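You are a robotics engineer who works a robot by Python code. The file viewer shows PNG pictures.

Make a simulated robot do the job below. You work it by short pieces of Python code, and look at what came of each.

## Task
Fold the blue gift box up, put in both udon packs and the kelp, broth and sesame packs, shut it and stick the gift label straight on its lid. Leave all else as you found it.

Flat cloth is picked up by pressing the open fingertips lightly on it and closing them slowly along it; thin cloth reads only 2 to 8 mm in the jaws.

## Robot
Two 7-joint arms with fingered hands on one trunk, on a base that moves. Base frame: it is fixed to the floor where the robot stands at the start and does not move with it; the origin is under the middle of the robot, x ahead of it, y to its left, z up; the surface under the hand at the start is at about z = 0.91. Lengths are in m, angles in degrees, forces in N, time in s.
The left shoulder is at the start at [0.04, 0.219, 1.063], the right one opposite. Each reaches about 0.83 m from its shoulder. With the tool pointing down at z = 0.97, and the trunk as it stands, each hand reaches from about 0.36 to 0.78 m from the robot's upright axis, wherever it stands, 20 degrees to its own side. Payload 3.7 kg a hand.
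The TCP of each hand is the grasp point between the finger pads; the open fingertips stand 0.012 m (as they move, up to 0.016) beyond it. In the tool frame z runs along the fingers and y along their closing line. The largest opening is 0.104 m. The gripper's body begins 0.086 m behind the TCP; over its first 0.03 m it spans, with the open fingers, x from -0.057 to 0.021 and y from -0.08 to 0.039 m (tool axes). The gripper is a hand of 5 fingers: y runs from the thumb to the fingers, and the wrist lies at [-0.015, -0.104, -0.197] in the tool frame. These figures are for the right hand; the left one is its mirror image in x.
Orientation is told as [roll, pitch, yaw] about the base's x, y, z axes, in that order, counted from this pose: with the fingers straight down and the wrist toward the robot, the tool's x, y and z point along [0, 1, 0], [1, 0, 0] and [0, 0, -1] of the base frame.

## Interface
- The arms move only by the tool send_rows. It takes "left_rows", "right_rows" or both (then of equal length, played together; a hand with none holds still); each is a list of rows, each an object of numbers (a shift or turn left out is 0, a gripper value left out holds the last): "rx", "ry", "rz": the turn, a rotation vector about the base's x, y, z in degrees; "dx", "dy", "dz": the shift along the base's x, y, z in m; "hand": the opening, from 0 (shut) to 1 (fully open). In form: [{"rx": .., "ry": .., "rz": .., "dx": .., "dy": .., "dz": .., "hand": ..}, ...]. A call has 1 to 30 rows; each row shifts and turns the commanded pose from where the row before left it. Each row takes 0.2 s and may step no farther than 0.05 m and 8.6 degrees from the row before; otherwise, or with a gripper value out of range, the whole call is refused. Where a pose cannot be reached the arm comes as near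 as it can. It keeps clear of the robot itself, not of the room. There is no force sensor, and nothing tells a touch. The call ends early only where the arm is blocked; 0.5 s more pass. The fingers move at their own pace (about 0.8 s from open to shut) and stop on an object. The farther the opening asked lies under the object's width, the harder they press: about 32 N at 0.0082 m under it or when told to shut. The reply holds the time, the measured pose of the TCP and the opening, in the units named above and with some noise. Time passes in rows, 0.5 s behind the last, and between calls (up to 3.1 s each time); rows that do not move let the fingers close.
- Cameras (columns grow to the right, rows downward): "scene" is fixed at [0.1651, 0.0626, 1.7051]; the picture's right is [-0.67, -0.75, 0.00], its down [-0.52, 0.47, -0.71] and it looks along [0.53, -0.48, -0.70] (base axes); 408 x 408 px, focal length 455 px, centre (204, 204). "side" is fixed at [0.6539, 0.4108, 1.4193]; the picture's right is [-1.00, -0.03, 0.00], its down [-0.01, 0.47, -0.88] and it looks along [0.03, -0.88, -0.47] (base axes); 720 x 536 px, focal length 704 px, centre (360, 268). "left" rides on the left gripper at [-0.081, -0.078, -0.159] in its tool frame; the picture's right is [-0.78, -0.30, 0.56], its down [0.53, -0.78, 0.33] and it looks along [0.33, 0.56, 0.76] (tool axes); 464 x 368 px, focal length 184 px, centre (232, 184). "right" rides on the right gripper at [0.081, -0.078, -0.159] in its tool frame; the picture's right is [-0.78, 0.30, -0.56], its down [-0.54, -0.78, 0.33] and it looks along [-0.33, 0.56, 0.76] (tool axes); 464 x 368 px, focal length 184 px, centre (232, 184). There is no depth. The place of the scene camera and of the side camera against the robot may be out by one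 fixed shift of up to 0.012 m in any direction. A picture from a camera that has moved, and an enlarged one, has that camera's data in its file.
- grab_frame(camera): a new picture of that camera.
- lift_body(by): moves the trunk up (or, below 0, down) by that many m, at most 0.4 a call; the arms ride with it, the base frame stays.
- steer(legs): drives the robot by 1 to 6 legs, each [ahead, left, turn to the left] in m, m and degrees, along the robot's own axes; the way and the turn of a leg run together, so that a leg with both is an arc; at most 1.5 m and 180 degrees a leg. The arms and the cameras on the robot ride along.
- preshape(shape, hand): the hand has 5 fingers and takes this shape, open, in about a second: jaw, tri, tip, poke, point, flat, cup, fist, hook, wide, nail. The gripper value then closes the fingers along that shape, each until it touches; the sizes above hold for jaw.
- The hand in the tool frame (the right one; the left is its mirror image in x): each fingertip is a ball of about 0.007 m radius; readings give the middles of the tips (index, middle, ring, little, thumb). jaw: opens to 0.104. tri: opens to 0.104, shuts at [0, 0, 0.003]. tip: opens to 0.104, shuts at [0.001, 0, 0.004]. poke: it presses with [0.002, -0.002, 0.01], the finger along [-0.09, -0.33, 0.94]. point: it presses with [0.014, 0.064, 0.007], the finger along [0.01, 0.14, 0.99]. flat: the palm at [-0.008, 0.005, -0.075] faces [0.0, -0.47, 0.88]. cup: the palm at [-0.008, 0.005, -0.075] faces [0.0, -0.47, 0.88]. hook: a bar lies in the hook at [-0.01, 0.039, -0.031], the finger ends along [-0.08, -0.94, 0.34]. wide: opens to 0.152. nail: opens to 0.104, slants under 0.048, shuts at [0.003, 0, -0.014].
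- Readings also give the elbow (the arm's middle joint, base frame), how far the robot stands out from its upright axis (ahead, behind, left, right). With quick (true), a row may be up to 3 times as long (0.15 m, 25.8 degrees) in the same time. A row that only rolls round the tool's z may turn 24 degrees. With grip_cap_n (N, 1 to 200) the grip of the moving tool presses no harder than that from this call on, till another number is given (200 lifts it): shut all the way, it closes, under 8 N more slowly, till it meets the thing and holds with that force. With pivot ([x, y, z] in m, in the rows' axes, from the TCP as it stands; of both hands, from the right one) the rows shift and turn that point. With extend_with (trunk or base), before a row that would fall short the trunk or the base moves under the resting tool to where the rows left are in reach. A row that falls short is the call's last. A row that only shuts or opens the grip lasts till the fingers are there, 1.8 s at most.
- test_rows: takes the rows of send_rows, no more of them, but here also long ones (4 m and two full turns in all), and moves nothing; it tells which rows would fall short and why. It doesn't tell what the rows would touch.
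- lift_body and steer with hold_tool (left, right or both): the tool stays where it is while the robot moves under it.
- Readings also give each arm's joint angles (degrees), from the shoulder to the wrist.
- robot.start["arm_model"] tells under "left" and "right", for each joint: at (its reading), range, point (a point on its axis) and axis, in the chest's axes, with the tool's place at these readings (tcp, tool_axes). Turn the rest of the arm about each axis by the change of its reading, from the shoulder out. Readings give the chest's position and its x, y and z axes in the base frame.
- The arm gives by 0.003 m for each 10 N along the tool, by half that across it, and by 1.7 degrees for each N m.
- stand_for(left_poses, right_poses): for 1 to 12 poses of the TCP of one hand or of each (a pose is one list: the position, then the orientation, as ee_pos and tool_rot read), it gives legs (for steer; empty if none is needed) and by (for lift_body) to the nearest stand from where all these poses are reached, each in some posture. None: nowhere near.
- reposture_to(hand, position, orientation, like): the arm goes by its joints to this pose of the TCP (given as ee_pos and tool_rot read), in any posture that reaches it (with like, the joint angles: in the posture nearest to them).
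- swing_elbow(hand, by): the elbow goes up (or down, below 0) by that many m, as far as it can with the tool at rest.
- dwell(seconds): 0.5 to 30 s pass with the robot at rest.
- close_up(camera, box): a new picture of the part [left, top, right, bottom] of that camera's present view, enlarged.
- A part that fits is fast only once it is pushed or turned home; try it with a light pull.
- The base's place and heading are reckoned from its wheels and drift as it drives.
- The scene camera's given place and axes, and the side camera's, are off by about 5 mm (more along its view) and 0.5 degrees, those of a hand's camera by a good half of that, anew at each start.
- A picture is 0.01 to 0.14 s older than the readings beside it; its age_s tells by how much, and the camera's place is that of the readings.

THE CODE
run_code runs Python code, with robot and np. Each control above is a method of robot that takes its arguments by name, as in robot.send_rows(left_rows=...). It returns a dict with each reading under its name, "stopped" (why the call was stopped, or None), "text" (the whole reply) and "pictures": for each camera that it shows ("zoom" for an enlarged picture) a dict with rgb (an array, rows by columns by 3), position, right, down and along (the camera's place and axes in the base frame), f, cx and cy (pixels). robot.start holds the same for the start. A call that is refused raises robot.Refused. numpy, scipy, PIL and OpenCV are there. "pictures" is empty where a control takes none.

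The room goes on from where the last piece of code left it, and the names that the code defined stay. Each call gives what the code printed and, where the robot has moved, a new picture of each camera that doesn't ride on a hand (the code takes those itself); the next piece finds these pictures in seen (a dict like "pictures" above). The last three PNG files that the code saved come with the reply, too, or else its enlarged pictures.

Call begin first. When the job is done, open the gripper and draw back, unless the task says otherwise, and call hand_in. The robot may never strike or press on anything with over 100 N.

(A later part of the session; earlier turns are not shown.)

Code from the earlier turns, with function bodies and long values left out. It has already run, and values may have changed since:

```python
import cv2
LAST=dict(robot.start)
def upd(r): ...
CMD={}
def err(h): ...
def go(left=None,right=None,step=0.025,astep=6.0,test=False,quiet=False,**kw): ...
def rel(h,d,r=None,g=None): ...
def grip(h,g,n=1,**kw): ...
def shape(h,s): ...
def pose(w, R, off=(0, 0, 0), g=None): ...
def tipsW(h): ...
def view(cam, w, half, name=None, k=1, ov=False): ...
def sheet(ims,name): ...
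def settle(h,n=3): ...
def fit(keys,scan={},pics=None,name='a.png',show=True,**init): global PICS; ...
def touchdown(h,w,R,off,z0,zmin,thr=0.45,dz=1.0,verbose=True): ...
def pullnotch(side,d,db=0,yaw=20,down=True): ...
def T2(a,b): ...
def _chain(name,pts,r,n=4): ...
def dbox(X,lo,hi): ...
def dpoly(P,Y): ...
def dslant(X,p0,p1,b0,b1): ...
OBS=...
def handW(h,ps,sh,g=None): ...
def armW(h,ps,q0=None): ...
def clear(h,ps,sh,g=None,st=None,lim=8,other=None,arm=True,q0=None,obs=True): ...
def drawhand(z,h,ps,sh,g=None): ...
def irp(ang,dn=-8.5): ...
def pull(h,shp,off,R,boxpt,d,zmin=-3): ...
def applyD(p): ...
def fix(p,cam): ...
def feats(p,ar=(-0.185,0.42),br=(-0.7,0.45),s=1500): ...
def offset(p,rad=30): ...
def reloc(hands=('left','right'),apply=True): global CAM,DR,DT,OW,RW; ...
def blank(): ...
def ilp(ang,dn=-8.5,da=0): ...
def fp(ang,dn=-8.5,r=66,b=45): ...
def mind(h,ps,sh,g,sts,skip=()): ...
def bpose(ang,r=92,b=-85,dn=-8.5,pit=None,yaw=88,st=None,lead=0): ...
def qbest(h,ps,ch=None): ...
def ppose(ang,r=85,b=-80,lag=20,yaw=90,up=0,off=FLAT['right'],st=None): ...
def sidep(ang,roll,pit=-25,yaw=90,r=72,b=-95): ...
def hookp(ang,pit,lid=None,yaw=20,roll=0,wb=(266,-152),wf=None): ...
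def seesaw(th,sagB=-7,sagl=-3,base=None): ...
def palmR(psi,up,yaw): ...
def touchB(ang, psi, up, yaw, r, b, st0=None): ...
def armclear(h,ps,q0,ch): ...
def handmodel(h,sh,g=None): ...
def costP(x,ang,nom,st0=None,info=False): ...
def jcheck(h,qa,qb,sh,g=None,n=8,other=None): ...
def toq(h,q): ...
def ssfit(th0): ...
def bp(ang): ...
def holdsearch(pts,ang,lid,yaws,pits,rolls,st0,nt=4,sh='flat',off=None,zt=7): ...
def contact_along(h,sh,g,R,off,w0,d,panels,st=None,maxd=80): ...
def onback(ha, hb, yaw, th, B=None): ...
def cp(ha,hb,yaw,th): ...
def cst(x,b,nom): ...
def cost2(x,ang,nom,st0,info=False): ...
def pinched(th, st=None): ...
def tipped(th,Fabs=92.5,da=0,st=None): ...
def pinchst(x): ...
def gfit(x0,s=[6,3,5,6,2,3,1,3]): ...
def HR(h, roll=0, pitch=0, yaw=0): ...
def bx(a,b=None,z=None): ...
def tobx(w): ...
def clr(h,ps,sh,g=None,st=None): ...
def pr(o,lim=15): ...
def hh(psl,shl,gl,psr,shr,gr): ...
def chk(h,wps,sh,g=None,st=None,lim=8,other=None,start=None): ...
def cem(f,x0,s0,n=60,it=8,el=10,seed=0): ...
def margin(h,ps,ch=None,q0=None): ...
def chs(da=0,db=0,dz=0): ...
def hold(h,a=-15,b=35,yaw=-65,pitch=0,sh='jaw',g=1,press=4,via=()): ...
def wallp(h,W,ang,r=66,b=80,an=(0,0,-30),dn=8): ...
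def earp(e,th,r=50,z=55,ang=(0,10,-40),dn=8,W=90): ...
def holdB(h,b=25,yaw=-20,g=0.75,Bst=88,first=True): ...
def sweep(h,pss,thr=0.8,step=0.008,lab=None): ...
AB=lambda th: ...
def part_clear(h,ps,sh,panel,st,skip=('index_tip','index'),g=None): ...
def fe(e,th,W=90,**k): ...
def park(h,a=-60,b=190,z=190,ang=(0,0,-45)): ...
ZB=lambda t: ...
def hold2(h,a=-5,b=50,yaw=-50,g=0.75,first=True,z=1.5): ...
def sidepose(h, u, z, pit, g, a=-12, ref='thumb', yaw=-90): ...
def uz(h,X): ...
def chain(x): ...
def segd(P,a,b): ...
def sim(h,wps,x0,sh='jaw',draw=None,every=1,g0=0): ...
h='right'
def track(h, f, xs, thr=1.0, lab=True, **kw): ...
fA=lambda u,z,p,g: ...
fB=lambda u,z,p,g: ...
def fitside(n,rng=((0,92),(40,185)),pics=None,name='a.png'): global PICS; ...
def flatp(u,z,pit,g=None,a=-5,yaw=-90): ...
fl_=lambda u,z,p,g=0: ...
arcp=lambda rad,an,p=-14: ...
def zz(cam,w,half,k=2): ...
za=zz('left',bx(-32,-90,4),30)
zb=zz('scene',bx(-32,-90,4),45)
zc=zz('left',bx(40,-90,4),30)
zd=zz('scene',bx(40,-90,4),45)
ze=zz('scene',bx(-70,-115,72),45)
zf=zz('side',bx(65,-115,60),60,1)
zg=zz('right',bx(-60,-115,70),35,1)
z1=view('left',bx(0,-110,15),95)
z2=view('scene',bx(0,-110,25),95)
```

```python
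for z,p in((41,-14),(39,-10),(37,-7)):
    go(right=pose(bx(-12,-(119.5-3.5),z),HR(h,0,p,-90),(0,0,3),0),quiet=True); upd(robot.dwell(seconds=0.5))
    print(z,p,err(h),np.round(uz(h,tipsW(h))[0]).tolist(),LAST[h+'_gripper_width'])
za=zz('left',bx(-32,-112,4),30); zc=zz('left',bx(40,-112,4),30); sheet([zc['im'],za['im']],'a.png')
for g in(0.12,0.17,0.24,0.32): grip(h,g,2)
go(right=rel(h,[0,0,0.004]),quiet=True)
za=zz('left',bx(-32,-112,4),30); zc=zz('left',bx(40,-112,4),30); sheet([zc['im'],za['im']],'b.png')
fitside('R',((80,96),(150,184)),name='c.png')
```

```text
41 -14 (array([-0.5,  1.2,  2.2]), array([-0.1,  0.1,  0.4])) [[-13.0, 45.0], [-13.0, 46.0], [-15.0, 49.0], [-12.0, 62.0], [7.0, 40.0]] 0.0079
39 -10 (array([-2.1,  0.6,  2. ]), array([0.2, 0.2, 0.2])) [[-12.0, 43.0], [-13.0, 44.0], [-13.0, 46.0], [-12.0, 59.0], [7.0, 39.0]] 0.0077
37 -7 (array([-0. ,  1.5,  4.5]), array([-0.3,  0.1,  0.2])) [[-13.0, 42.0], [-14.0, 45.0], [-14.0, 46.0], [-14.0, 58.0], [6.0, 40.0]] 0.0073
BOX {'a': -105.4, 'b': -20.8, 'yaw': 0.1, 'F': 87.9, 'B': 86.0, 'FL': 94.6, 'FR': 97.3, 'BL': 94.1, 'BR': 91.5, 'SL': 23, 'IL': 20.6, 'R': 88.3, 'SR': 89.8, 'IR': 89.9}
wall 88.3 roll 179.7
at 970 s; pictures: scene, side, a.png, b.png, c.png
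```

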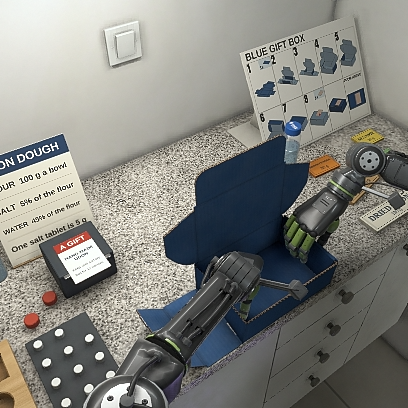

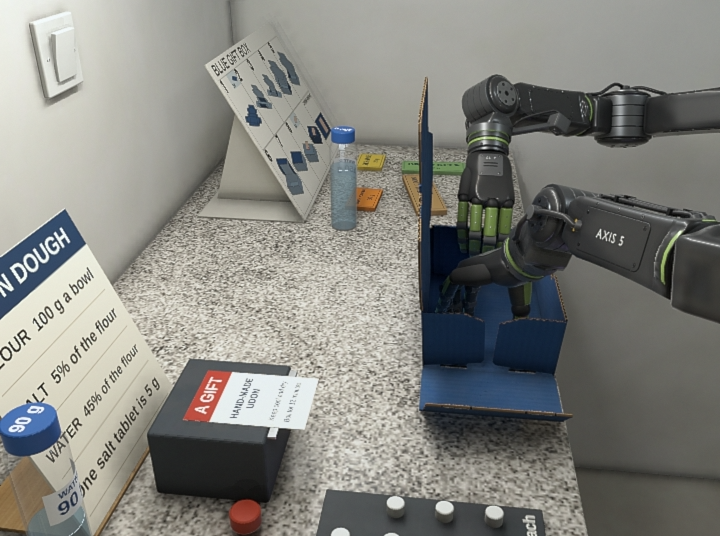

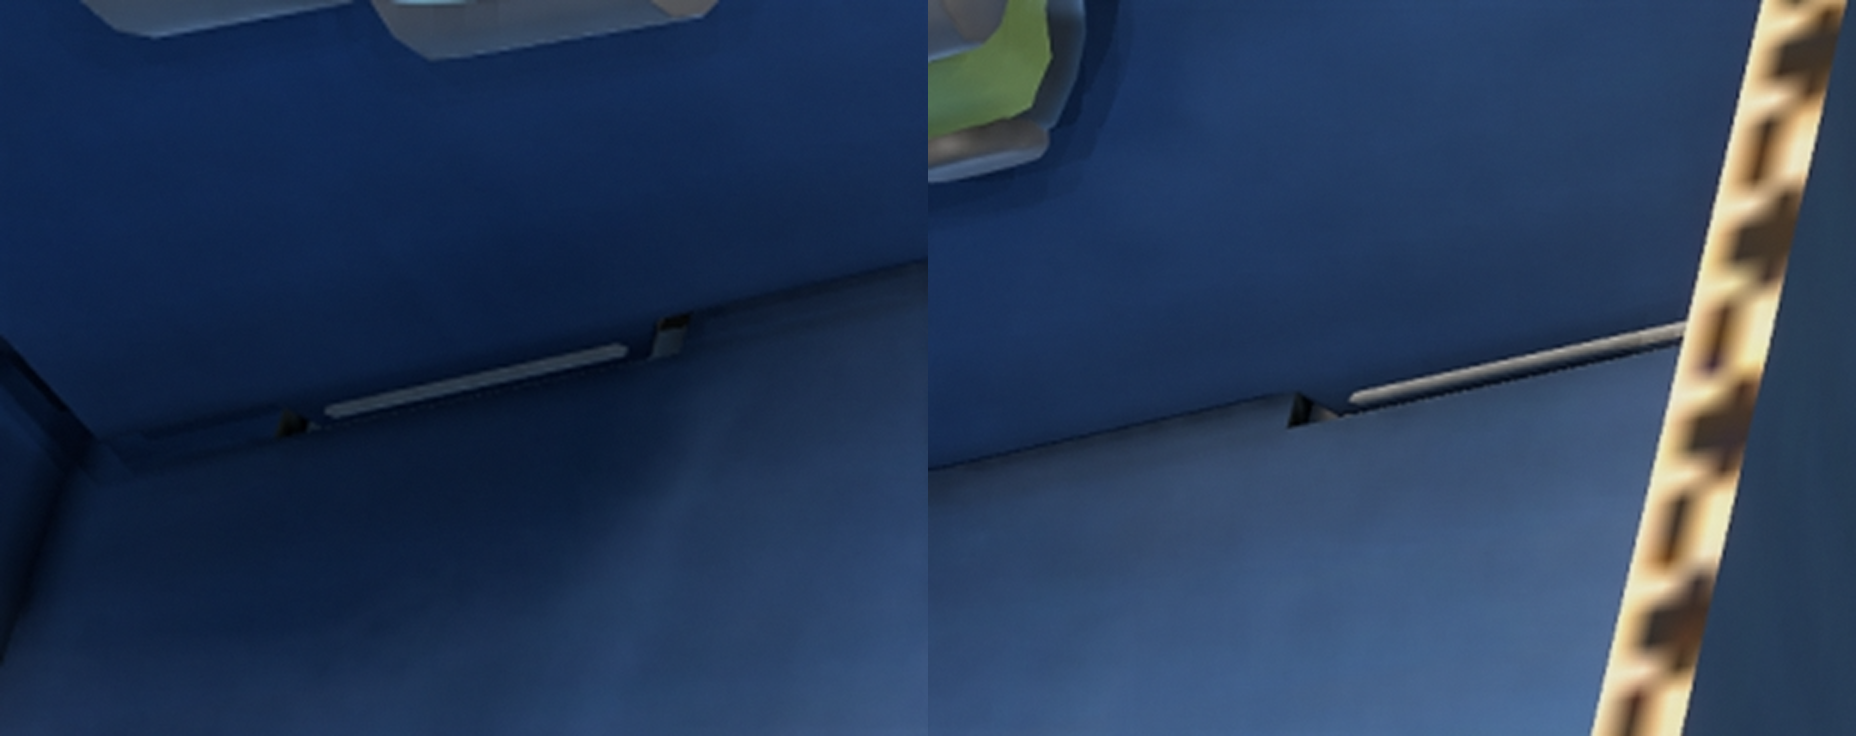

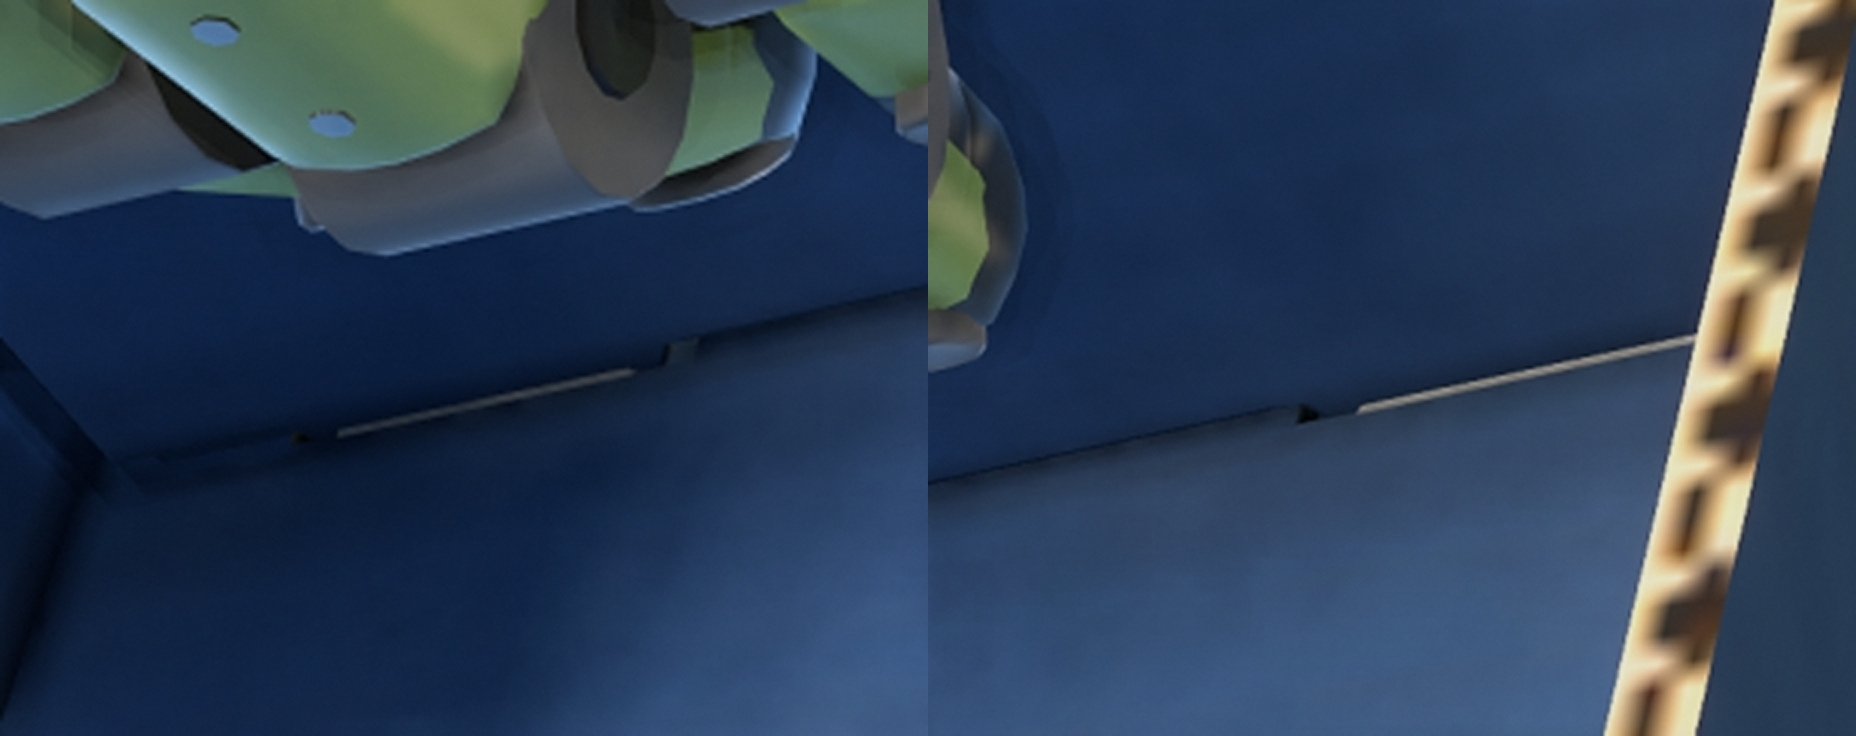

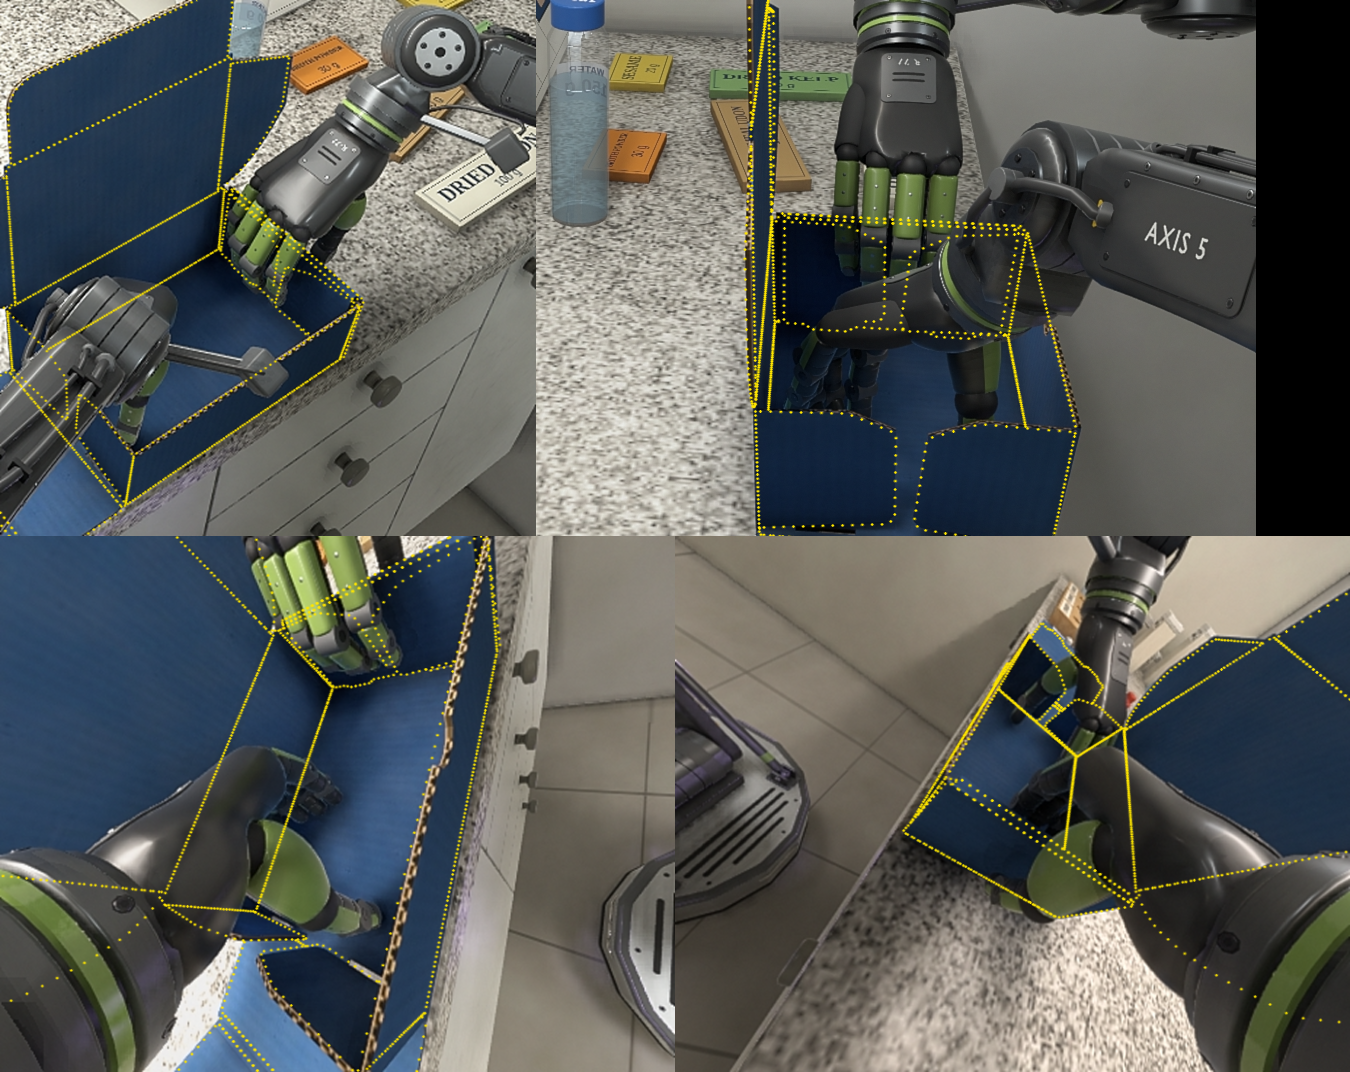

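```python
grip('right',0.5,2,grip_cap_n=200)
go(right=[rel('right',[0,0,0.075]),park('right',-30,170,170,(0,0,-60))],quiet=True,step=0.015)
go(left=[rel('left',[0,0,0.02]),rel('left',[0,0,0.13]),park('left',-20,260,190,(0,-14,-80))],quiet=True,step=0.02)
grip('right',0.75,2); shape('left','flat'); settle('left',5); settle('right',5)
fit(['a','b','yaw','F','B','FL','BL','L','IL','R','lid'],name='a.png')
hold2('right')
h='left'; oth=(CMD['right'],'jaw',0.75)
for pit in(-14,-18,-22):
    ps=fl_(108,8,pit); print(pit,pr(clr(h,ps,'flat'),30),round(margin(h,ps)[0]))
```

```text
BOX {'a': -104.9, 'b': -21.3, 'yaw': 0.4, 'F': 88.4, 'B': 85.5, 'FL': 94.1, 'FR': 97.3, 'BL': 94.2, 'BR': 91.5, 'lid': 1.8, 'L': 1.9, 'SL': 23, 'IL': 20.2, 'R': 89.6, 'SR': 89.8, 'IR': 89.9}
path right {} ik 0.2 [ 69.  36. -70. 103.  68. -64.  12.] 
right W [-107.8  -68.5   13.1] [-0.1 -0.5 50.3] err [1.7 2.9 8.6] [ 0.3 -0.4 -0. ] q [68.9, 36.0, -69.9, 102.3, 67.1, -63.6, 12.0] w 0.0785
[[21.0, -8.7, 9.8], [34.3, -19.6, 10.6], [48.3, -29.0, 14.1], [60.2, -38.7, 28.0], [-34.1, -84.0, 9.4]]
-14 {'L': (22, 'middle_tip'), 'SL': (16, 'middle_tip'), 'IL': (8, 'middle_tip'), 'counter': (1, 'middle_tip'), 'tray': (9, 'thumb')} 35
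-18 {'L': (22, 'middle_tip'), 'SL': (16, 'middle_tip'), 'IL': (8, 'middle_tip'), 'counter': (1, 'middle_tip'), 'tray': (3, 'thumb'), 'wood': (18, 'wrist')} 35
-22 {'L': (22, 'middle_tip'), 'SL': (16, 'middle_tip'), 'IL': (8, 'middle_tip'), 'counter': (1, 'middle_tip'), 'tray': (-5, 'thumb'), 'wood': (3, 'wrist')} 34
at 990 s; pictures: scene, side, a.png
```

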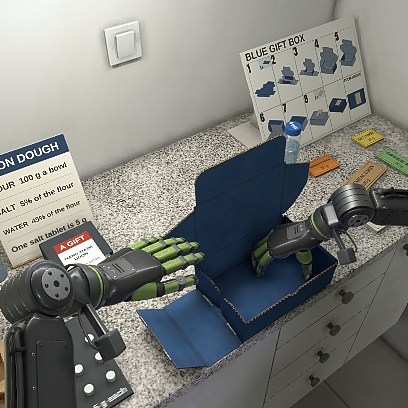

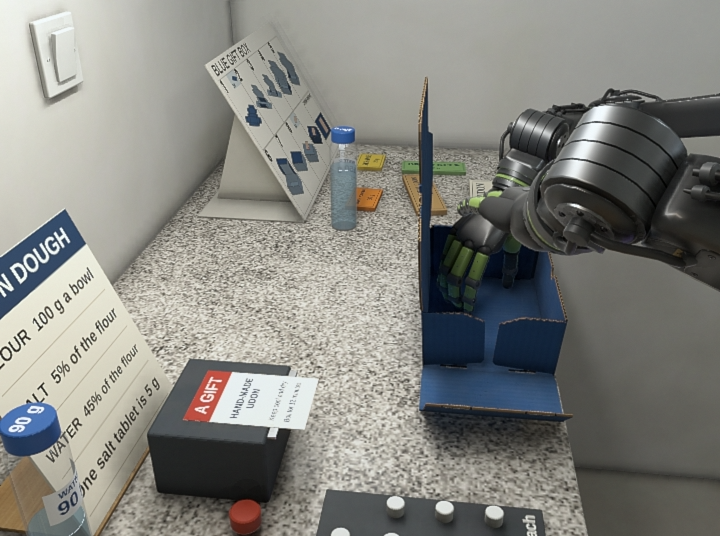

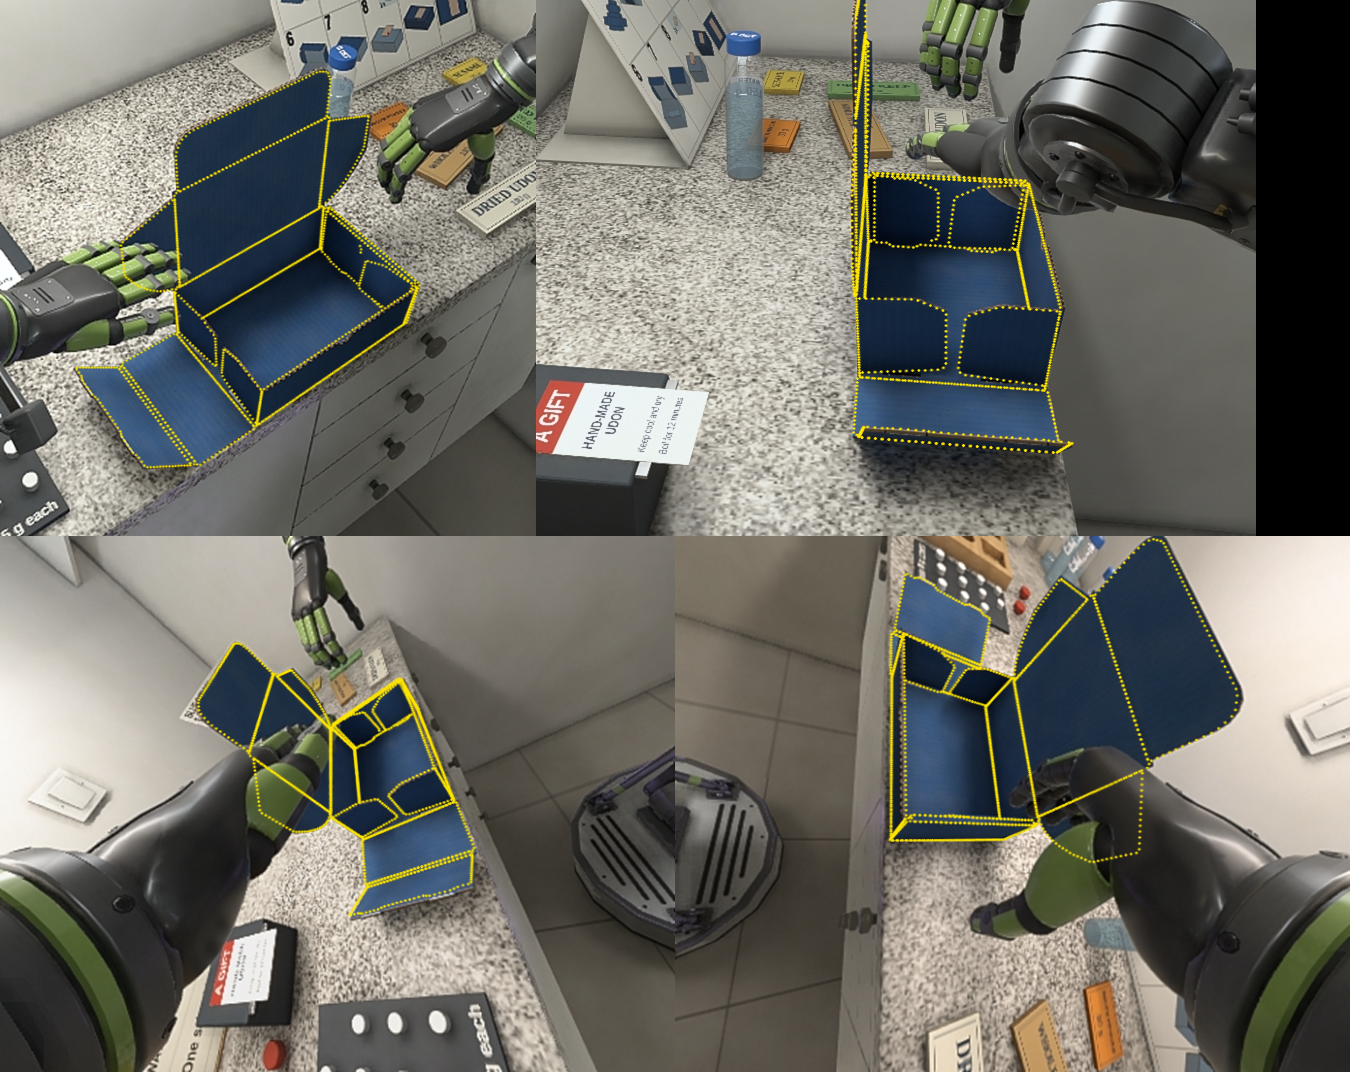

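```python
path=[fl_(165,110,-10),fl_(160,55,-10),fl_(140,30,-10),fl_(114,10,-10),fl_(104,8,-10)]; chk(h,path,'flat',lim=20,other=oth); go(left=path,quiet=True,step=0.012); print(err(h))
ok=sweep(h,[fl_(97,8,-10),arcp(92,7,-11),arcp(88,11,-13),arcp(86,18,-16),arcp(85,27,-20),arcp(85,36,-24)],step=0.005,thr=1.5)
print(err(h)); fitside('L',((10,60),(30,90)))
```

```text
path left {'L': (18, 'middle_tip'), 'SL': (12, 'middle_tip'), 'IL': (5, 'middle_tip'), 'counter': (1, 'middle_tip'), 'tray': (17, 'thumb')} ik 0.2 [ 73.  63. -85.  75. 133. -70. -87.] (221, 'middle_tip', 'index')
(array([-0.6,  0.2,  0.4]), array([ 0.3,  0.2, -0.1]))
[(0, 0.37), (1, 0.24), (2, 0.04), (3, 0.23), (4, 0.31), (5, 0.46)]
(array([-0.4,  0.9, -1.5]), array([ 0.4, -0.1, -0.2]))
BOX {'a': -105.5, 'b': -21.2, 'yaw': 0.1, 'F': 88.2, 'B': 85.4, 'FL': 94.1, 'FR': 97.3, 'BL': 94.2, 'BR': 91.5, 'lid': 1.8, 'L': 37.7, 'SL': 24.3, 'IL': 24.3, 'R': 89.6, 'SR': 89.8, 'IR': 89.9}
wall 37.7 roll 48.6
at 1002 s; pictures: scene, side, a.png
```

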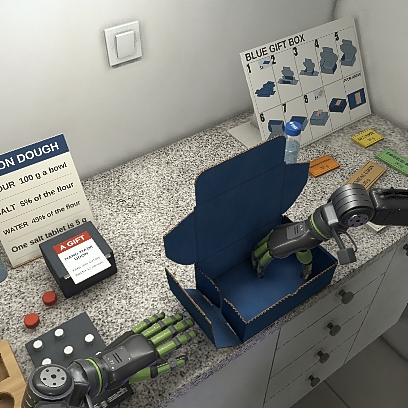

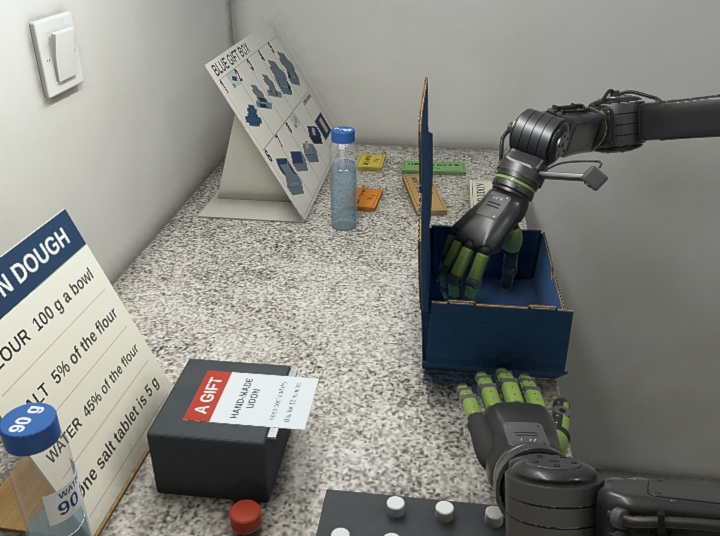

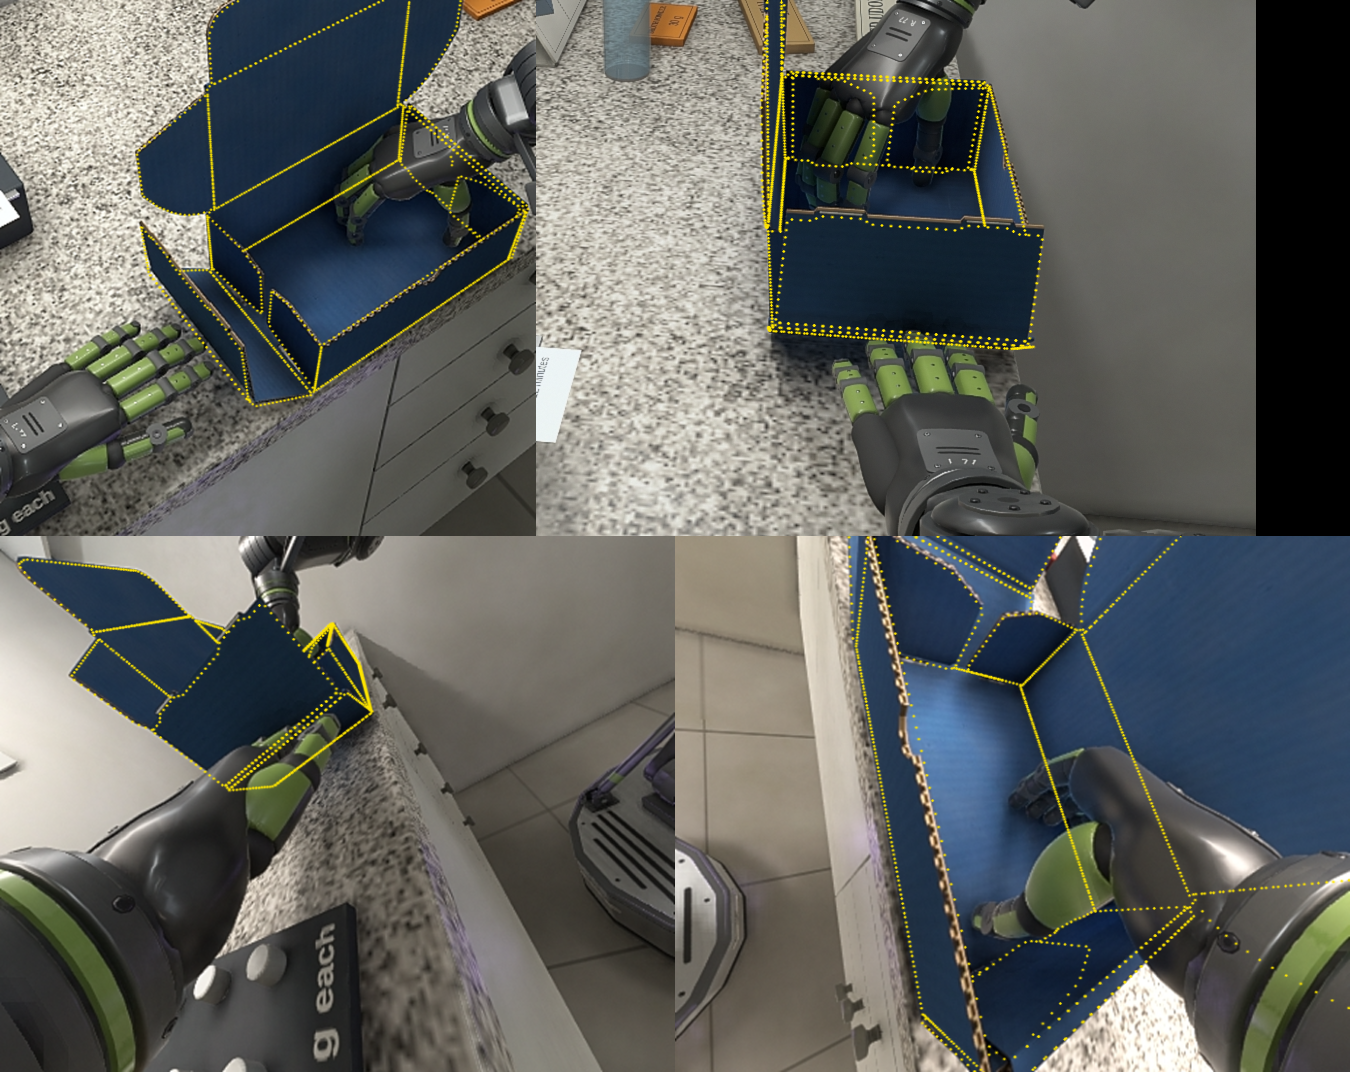

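```python
path=[arcp(86,26,-19),arcp(90,16,-13),fl_(98,9,-12),fl_(82,8.5,-14),fl_(68,8.5,-16)]; chk(h,path,'flat',lim=20,st=dict(L=16,SL=22,IL=22))
go(left=path,quiet=True,step=0.007); print(err(h))
A2=[arcp(66,14,-19),arcp(65,24,-23),arcp(65,36,-27),arcp(65,50,-31),arcp(65,64,-33),arcp(65,74,-33),arcp(65,81,-33)]
print([pr({k:v for k,v in clr(h,p_,'flat').items() if k in OBS},20) for p_ in A2])
ok=sweep(h,A2,step=0.006,thr=1.5)
print(err(h)); fitside('L',((60,96),(30,70)))
```

```text
path left {'L': (2, 'middle'), 'SL': (-2, 'middle_tip'), 'IL': (-8, 'ring'), 'counter': (1, 'middle_tip'), 'tray': (11, 'thumb')} ik 0.1 [ 69.  61. -82.  76. 138. -66. -89.] 
(array([-2.6,  0.5, -0.3]), array([ 0.4,  0.1, -0.2]))
[{'counter': (10, 'middle_tip'), 'tray': (13, 'thumb')}, {'tray': (13, 'palm_tip')}, {'tray': (13, 'palm_tip')}, {'tray': (12, 'palm_tip')}, {'tray': (14, 'wrist')}, {'tray': (18, 'wrist')}, {}]
[(0, 0.33), (1, 0.3), (2, 0.33), (3, 0.13), (4, 0.37), (5, 0.13), (6, 0.38)]
(array([-0.9, -0.2, -0.6]), array([-0.3,  0.2, -0.2]))
BOX {'a': -105.4, 'b': -21.2, 'yaw': 0.1, 'F': 88.2, 'B': 85.5, 'FL': 94.1, 'FR': 97.3, 'BL': 94.2, 'BR': 91.5, 'lid': 1.8, 'L': 89.9, 'SL': 20.8, 'IL': 20.7, 'R': 89.6, 'SR': 89.8, 'IR': 89.9}
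wall 89.9 roll 41.6
at 1013 s; pictures: scene, side, a.png
```

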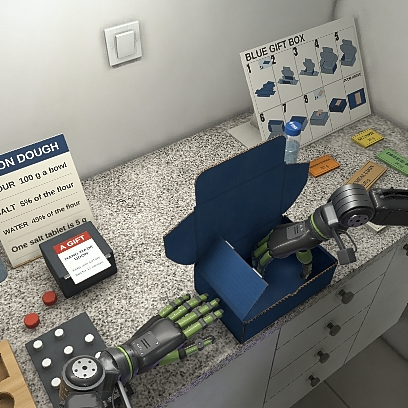

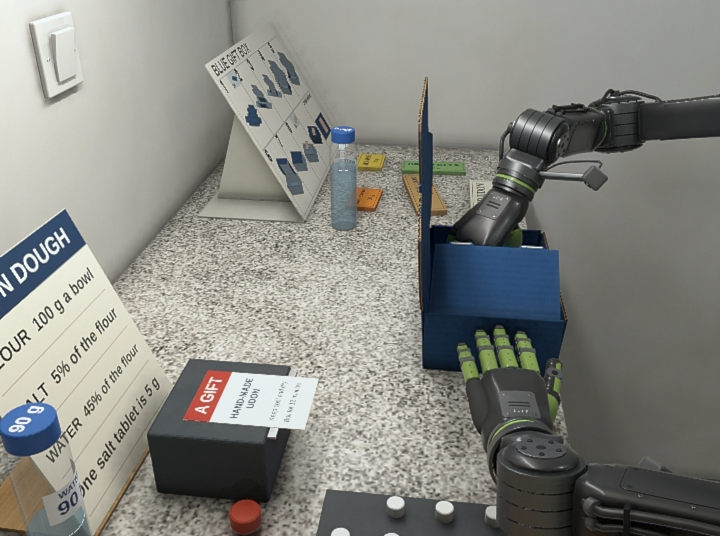

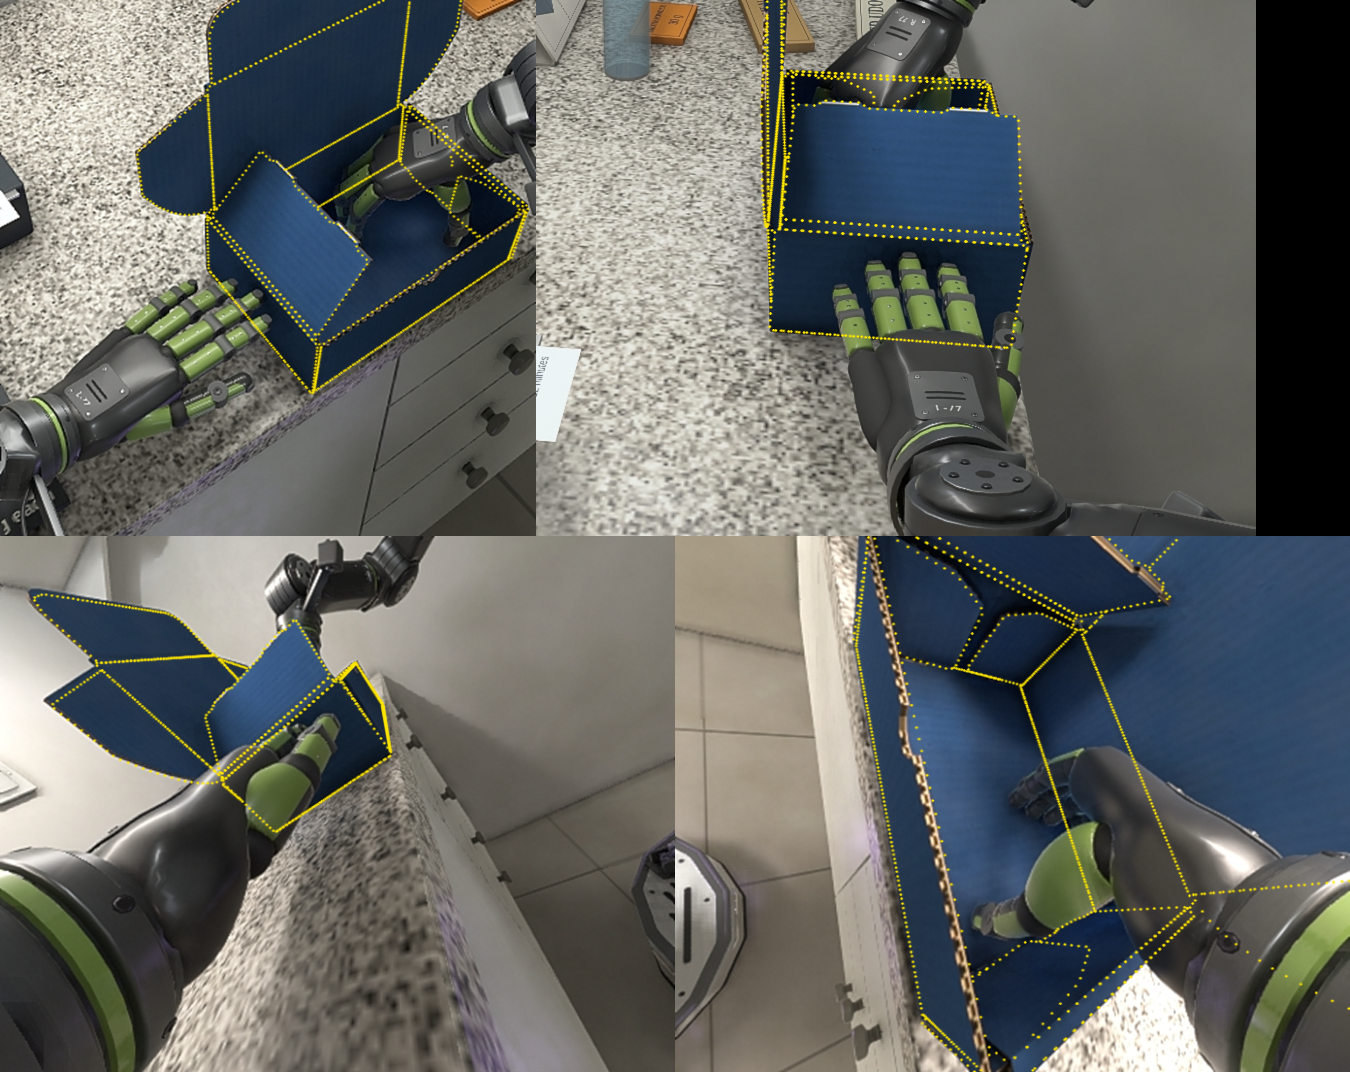

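```python
go(left=[arcp(65,64,-31),arcp(67,50,-27),fl_(75,55,-22),fl_(110,110,-22),fl_(110,170,-24)],quiet=True,step=0.012)
fitside('L',((36,70),(30,70)))
shape(h,'jaw'); grip(h,0.6,2); settle(h,5)
B_=((100,52,-56,0.6),(75,49,-57,0.6),(50,48,-57,0.6),(32,53,-57,0.6),(18,57,-54,0.6),(11,58,-46,0.6),(10,58,-34,0.6),(10,58,-22,0.6),(10,55,-10,0.6))
path=[fB(120,85,-48,0.6),fB(*B_[0])]; chk(h,path,'jaw',0.6,lim=25)
print([pr({k:v for k,v in clr(h,fB(*x),'jaw',0.6).items() if k in OBS or k in('WL','lid')},25) for x in B_],[round(margin(h,fB(*x))[0]) for x in B_],hh(fB(*B_[-1]),'jaw',0.6,*oth))
```

```text
BOX {'a': -105.6, 'b': -21.1, 'yaw': -0.0, 'F': 88.5, 'B': 85.4, 'FL': 94.1, 'FR': 97.3, 'BL': 94.2, 'BR': 91.5, 'lid': 1.8, 'L': 54.0, 'SL': 21.7, 'IL': 21.8, 'R': 89.6, 'SR': 89.8, 'IR': 89.9}
wall 54.0 roll 43.5
path left {'IL': (7, 'index_tip')} ik 0.0 [ 53.  52. -56.  70. 162. -78. -95.] 
[{}, {}, {}, {}, {}, {}, {}, {}, {}] [21, 21, 23, 24, 27, 32, 41, 46, 47] (49, 'middle', 'palm')
at 1022 s; pictures: scene, side, a.png
```

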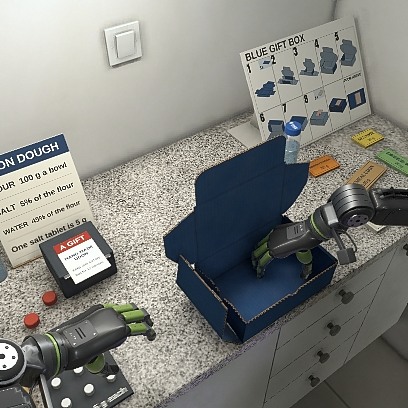

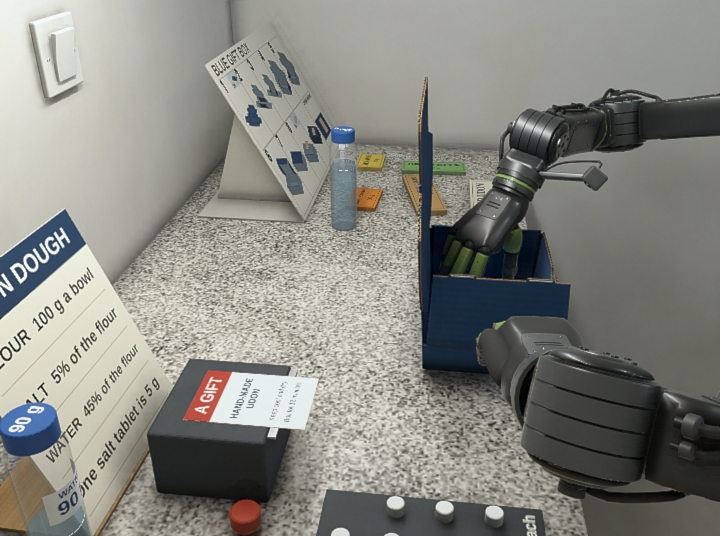

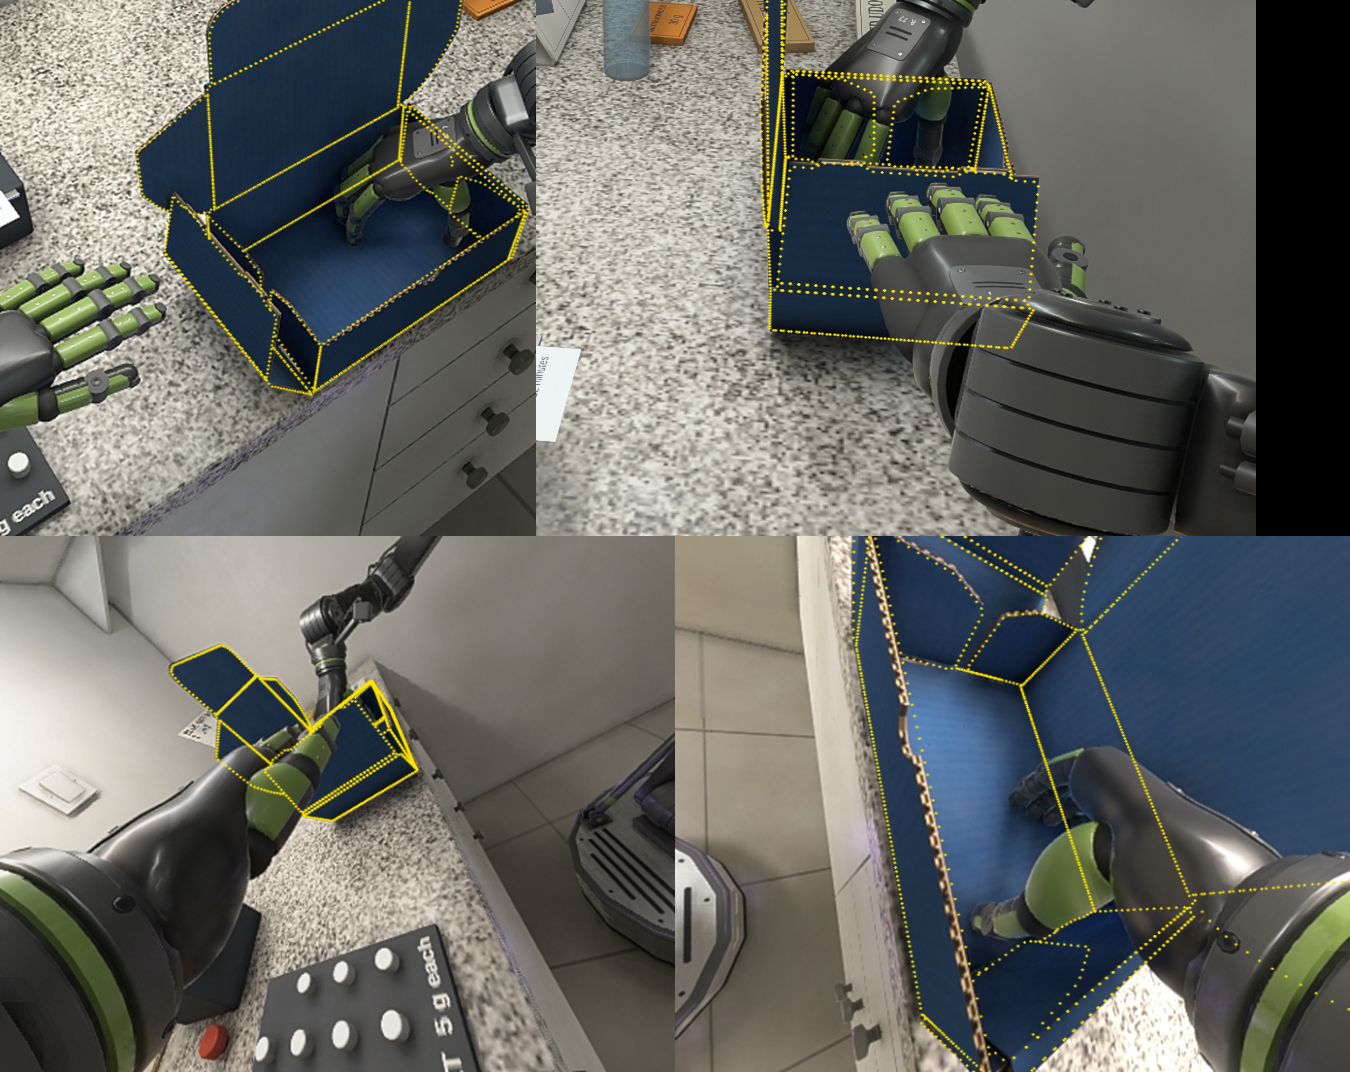

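```python
go(left=path,quiet=True,step=0.015); print(err(h))
ok=track(h,fB,B_,thr=1.5)
print(err(h),np.round(uz(h,tipsW(h))[0]).tolist()); fitside('L',((76,96),(90,140)))
```

```text
(array([ 1.1, -0.8,  1. ]), array([-0. , -0.3, -0.1]))
[((75.0, 49.0, -57.0, 0.6), 0.53), ((50.0, 48.0, -57.0, 0.6), 0.48), ((32.0, 53.0, -57.0, 0.6), 0.48), ((18.0, 57.0, -54.0, 0.6), 0.31), ((11.0, 58.0, -46.0, 0.6), 0.29), ((10.0, 58.0, -34.0, 0.6), 0.23), ((10.0, 58.0, -22.0, 0.6), 0.38), ((10.0, 55.0, -10.0, 0.6), 0.25)]
(array([ 0.7, -0.8,  0.6]), array([-0. , -0.1, -0.2])) [[-67.0, 68.0], [-66.0, 68.0], [-67.0, 72.0], [-66.0, 84.0], [11.0, 55.0]]
BOX {'a': -105.6, 'b': -21.0, 'yaw': 0.1, 'F': 88.3, 'B': 85.3, 'FL': 94.1, 'FR': 97.3, 'BL': 94.2, 'BR': 91.5, 'lid': 1.8, 'L': 89.9, 'SL': 54.3, 'IL': 54.2, 'R': 89.6, 'SR': 89.8, 'IR': 89.9}
wall 89.9 roll 108.5
at 1035 s; pictures: scene, side, a.png
```

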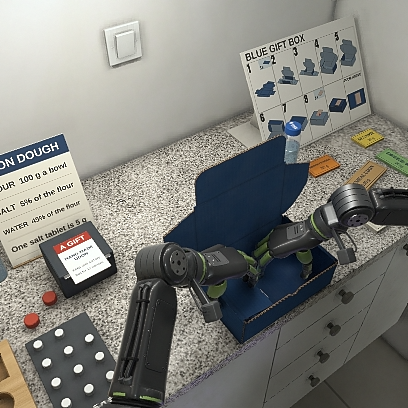

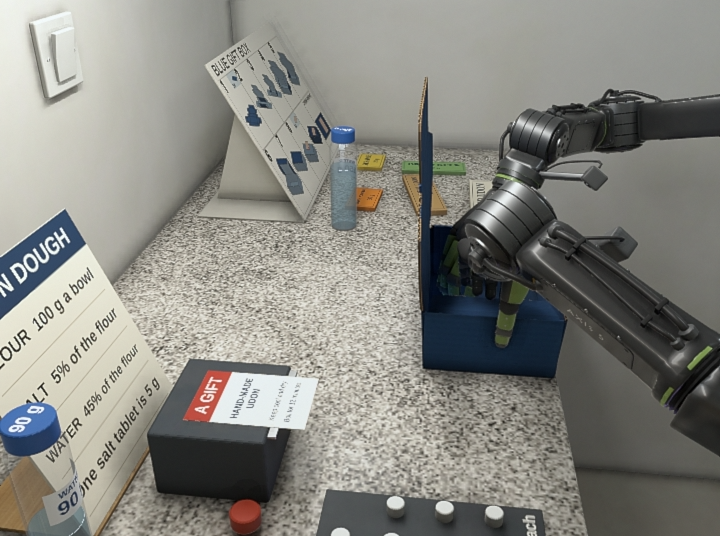

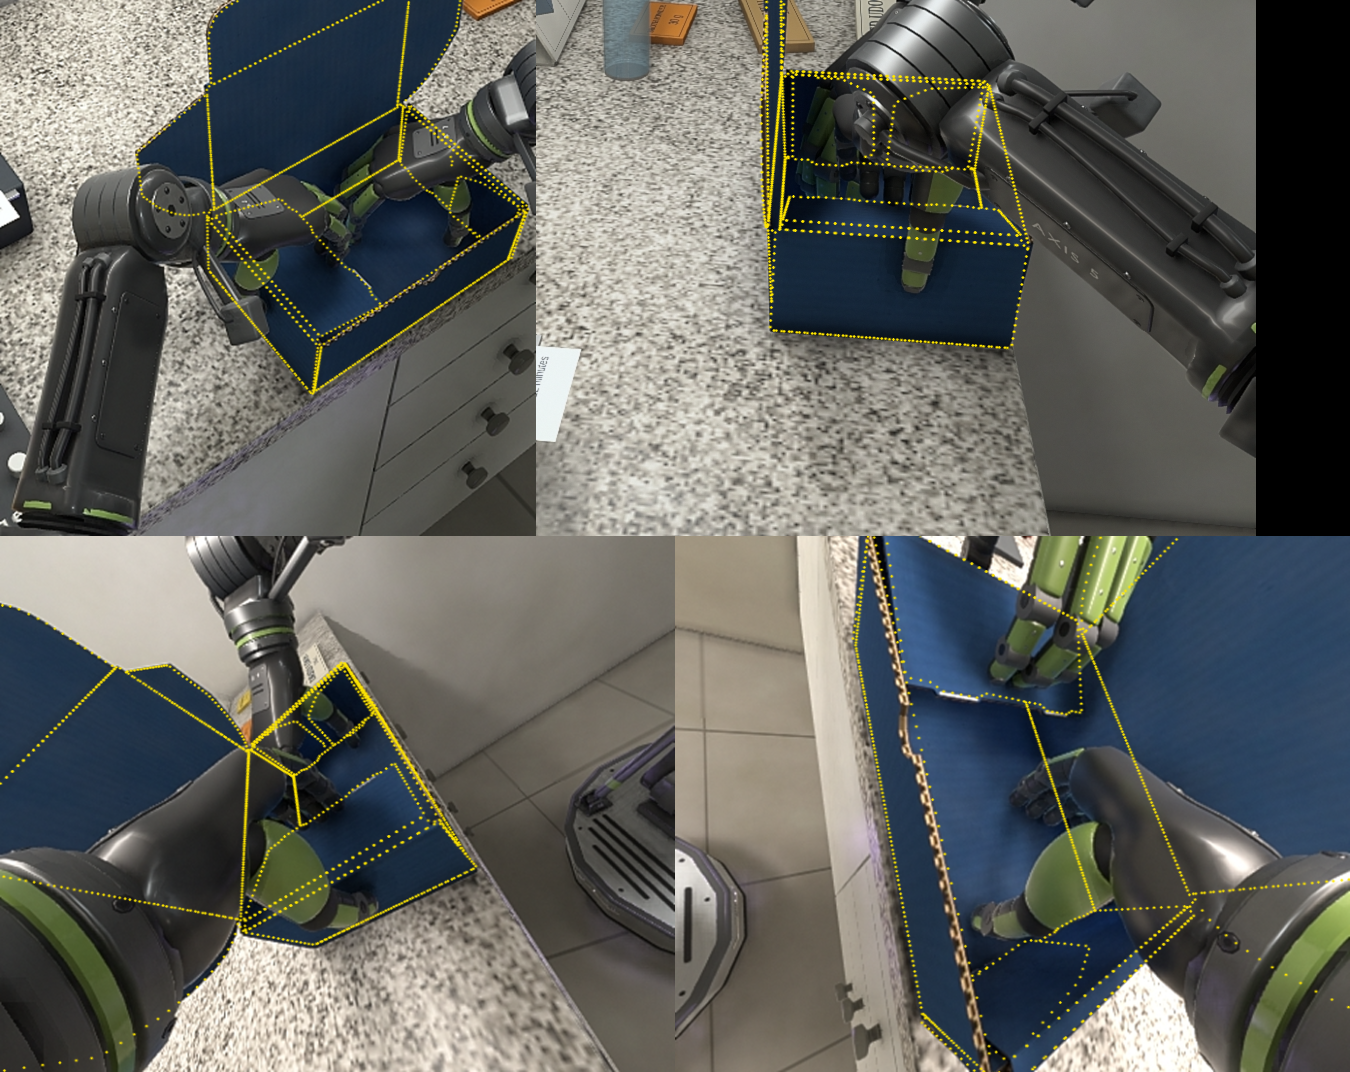

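```python
ok=track(h,fB,(B_[-1],(9.5,48,0,0.5),(9,40,2,0.38),(8.5,36,1,0.26),(8,36,-2,0.19)),thr=1.5,grip_cap_n=20)
print(err(h),np.round(uz(h,tipsW(h))[0]).tolist(),LAST[h+'_gripper_width'])
if ok:
  for u,z,p in((-6,38,-4),(-5,39,-7),(-4,40,-10),(-3.5,41,-13),(-3.5,42,-16),(-3.5,43,-19)):
    go(left=pose(bx(-12,119.5+u,z),HR(h,0,p,-90),(0,0,3),0),quiet=True); upd(robot.dwell(seconds=0.5))
    print(z,p,err(h),np.round(uz(h,tipsW(h))[0]).tolist(),LAST[h+'_gripper_width'])
    if LAST[h+'_gripper_width']<0.009: break
za=zz('right',bx(-32,110,4),32); zc=zz('right',bx(40,110,4),32); sheet([za['im'],zc['im']],'a.png')
```

```text
[((9.5, 48.0, 0.0, 0.5), 0.36), ((9.0, 40.0, 2.0, 0.38), 0.43), ((8.5, 36.0, 1.0, 0.26), 0.22), ((8.0, 36.0, -2.0, 0.19), 0.32)]
(array([3.9, 1.2, 1.7]), array([ 0.1, -0.1, -0.3])) [[-24.0, 39.0], [-24.0, 39.0], [-24.0, 41.0], [-24.0, 54.0], [9.0, 40.0]] 0.0221
38 -4 (array([ 1.3,  0.9, -0.2]), array([-0.1, -0.1, -0.5])) [[-22.0, 38.0], [-22.0, 39.0], [-21.0, 42.0], [-19.0, 54.0], [9.0, 37.0]] 0.0196
39 -7 (array([ 3.2, -0. , -0.2]), array([ 0.3, -0.3, -0.3])) [[-22.0, 39.0], [-21.0, 41.0], [-21.0, 43.0], [-18.0, 56.0], [9.0, 37.0]] 0.0196
40 -10 (array([ 2.2,  0.5, -1.3]), array([ 0.3, -0.2, -0.3])) [[-18.0, 41.0], [-19.0, 41.0], [-19.0, 44.0], [-15.0, 56.0], [11.0, 37.0]] 0.0193
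41 -13 (array([ 1.8, -1.7, -1.2]), array([ 0.2, -0.2, -0.3])) [[-18.0, 43.0], [-20.0, 44.0], [-19.0, 46.0], [-16.0, 58.0], [9.0, 37.0]] 0.0188
42 -16 (array([ 2.8, -0.2, -1.7]), array([ 0.2, -0.3, -0.5])) [[-16.0, 44.0], [-18.0, 46.0], [-17.0, 47.0], [-14.0, 59.0], [10.0, 37.0]] 0.0184
43 -19 (array([ 1.9, -1.7, -1.8]), array([ 0.3, -0.4, -0.2])) [[-18.0, 45.0], [-17.0, 47.0], [-17.0, 49.0], [-14.0, 61.0], [8.0, 37.0]] 0.016
at 1046 s; pictures: scene, side, a.png
```

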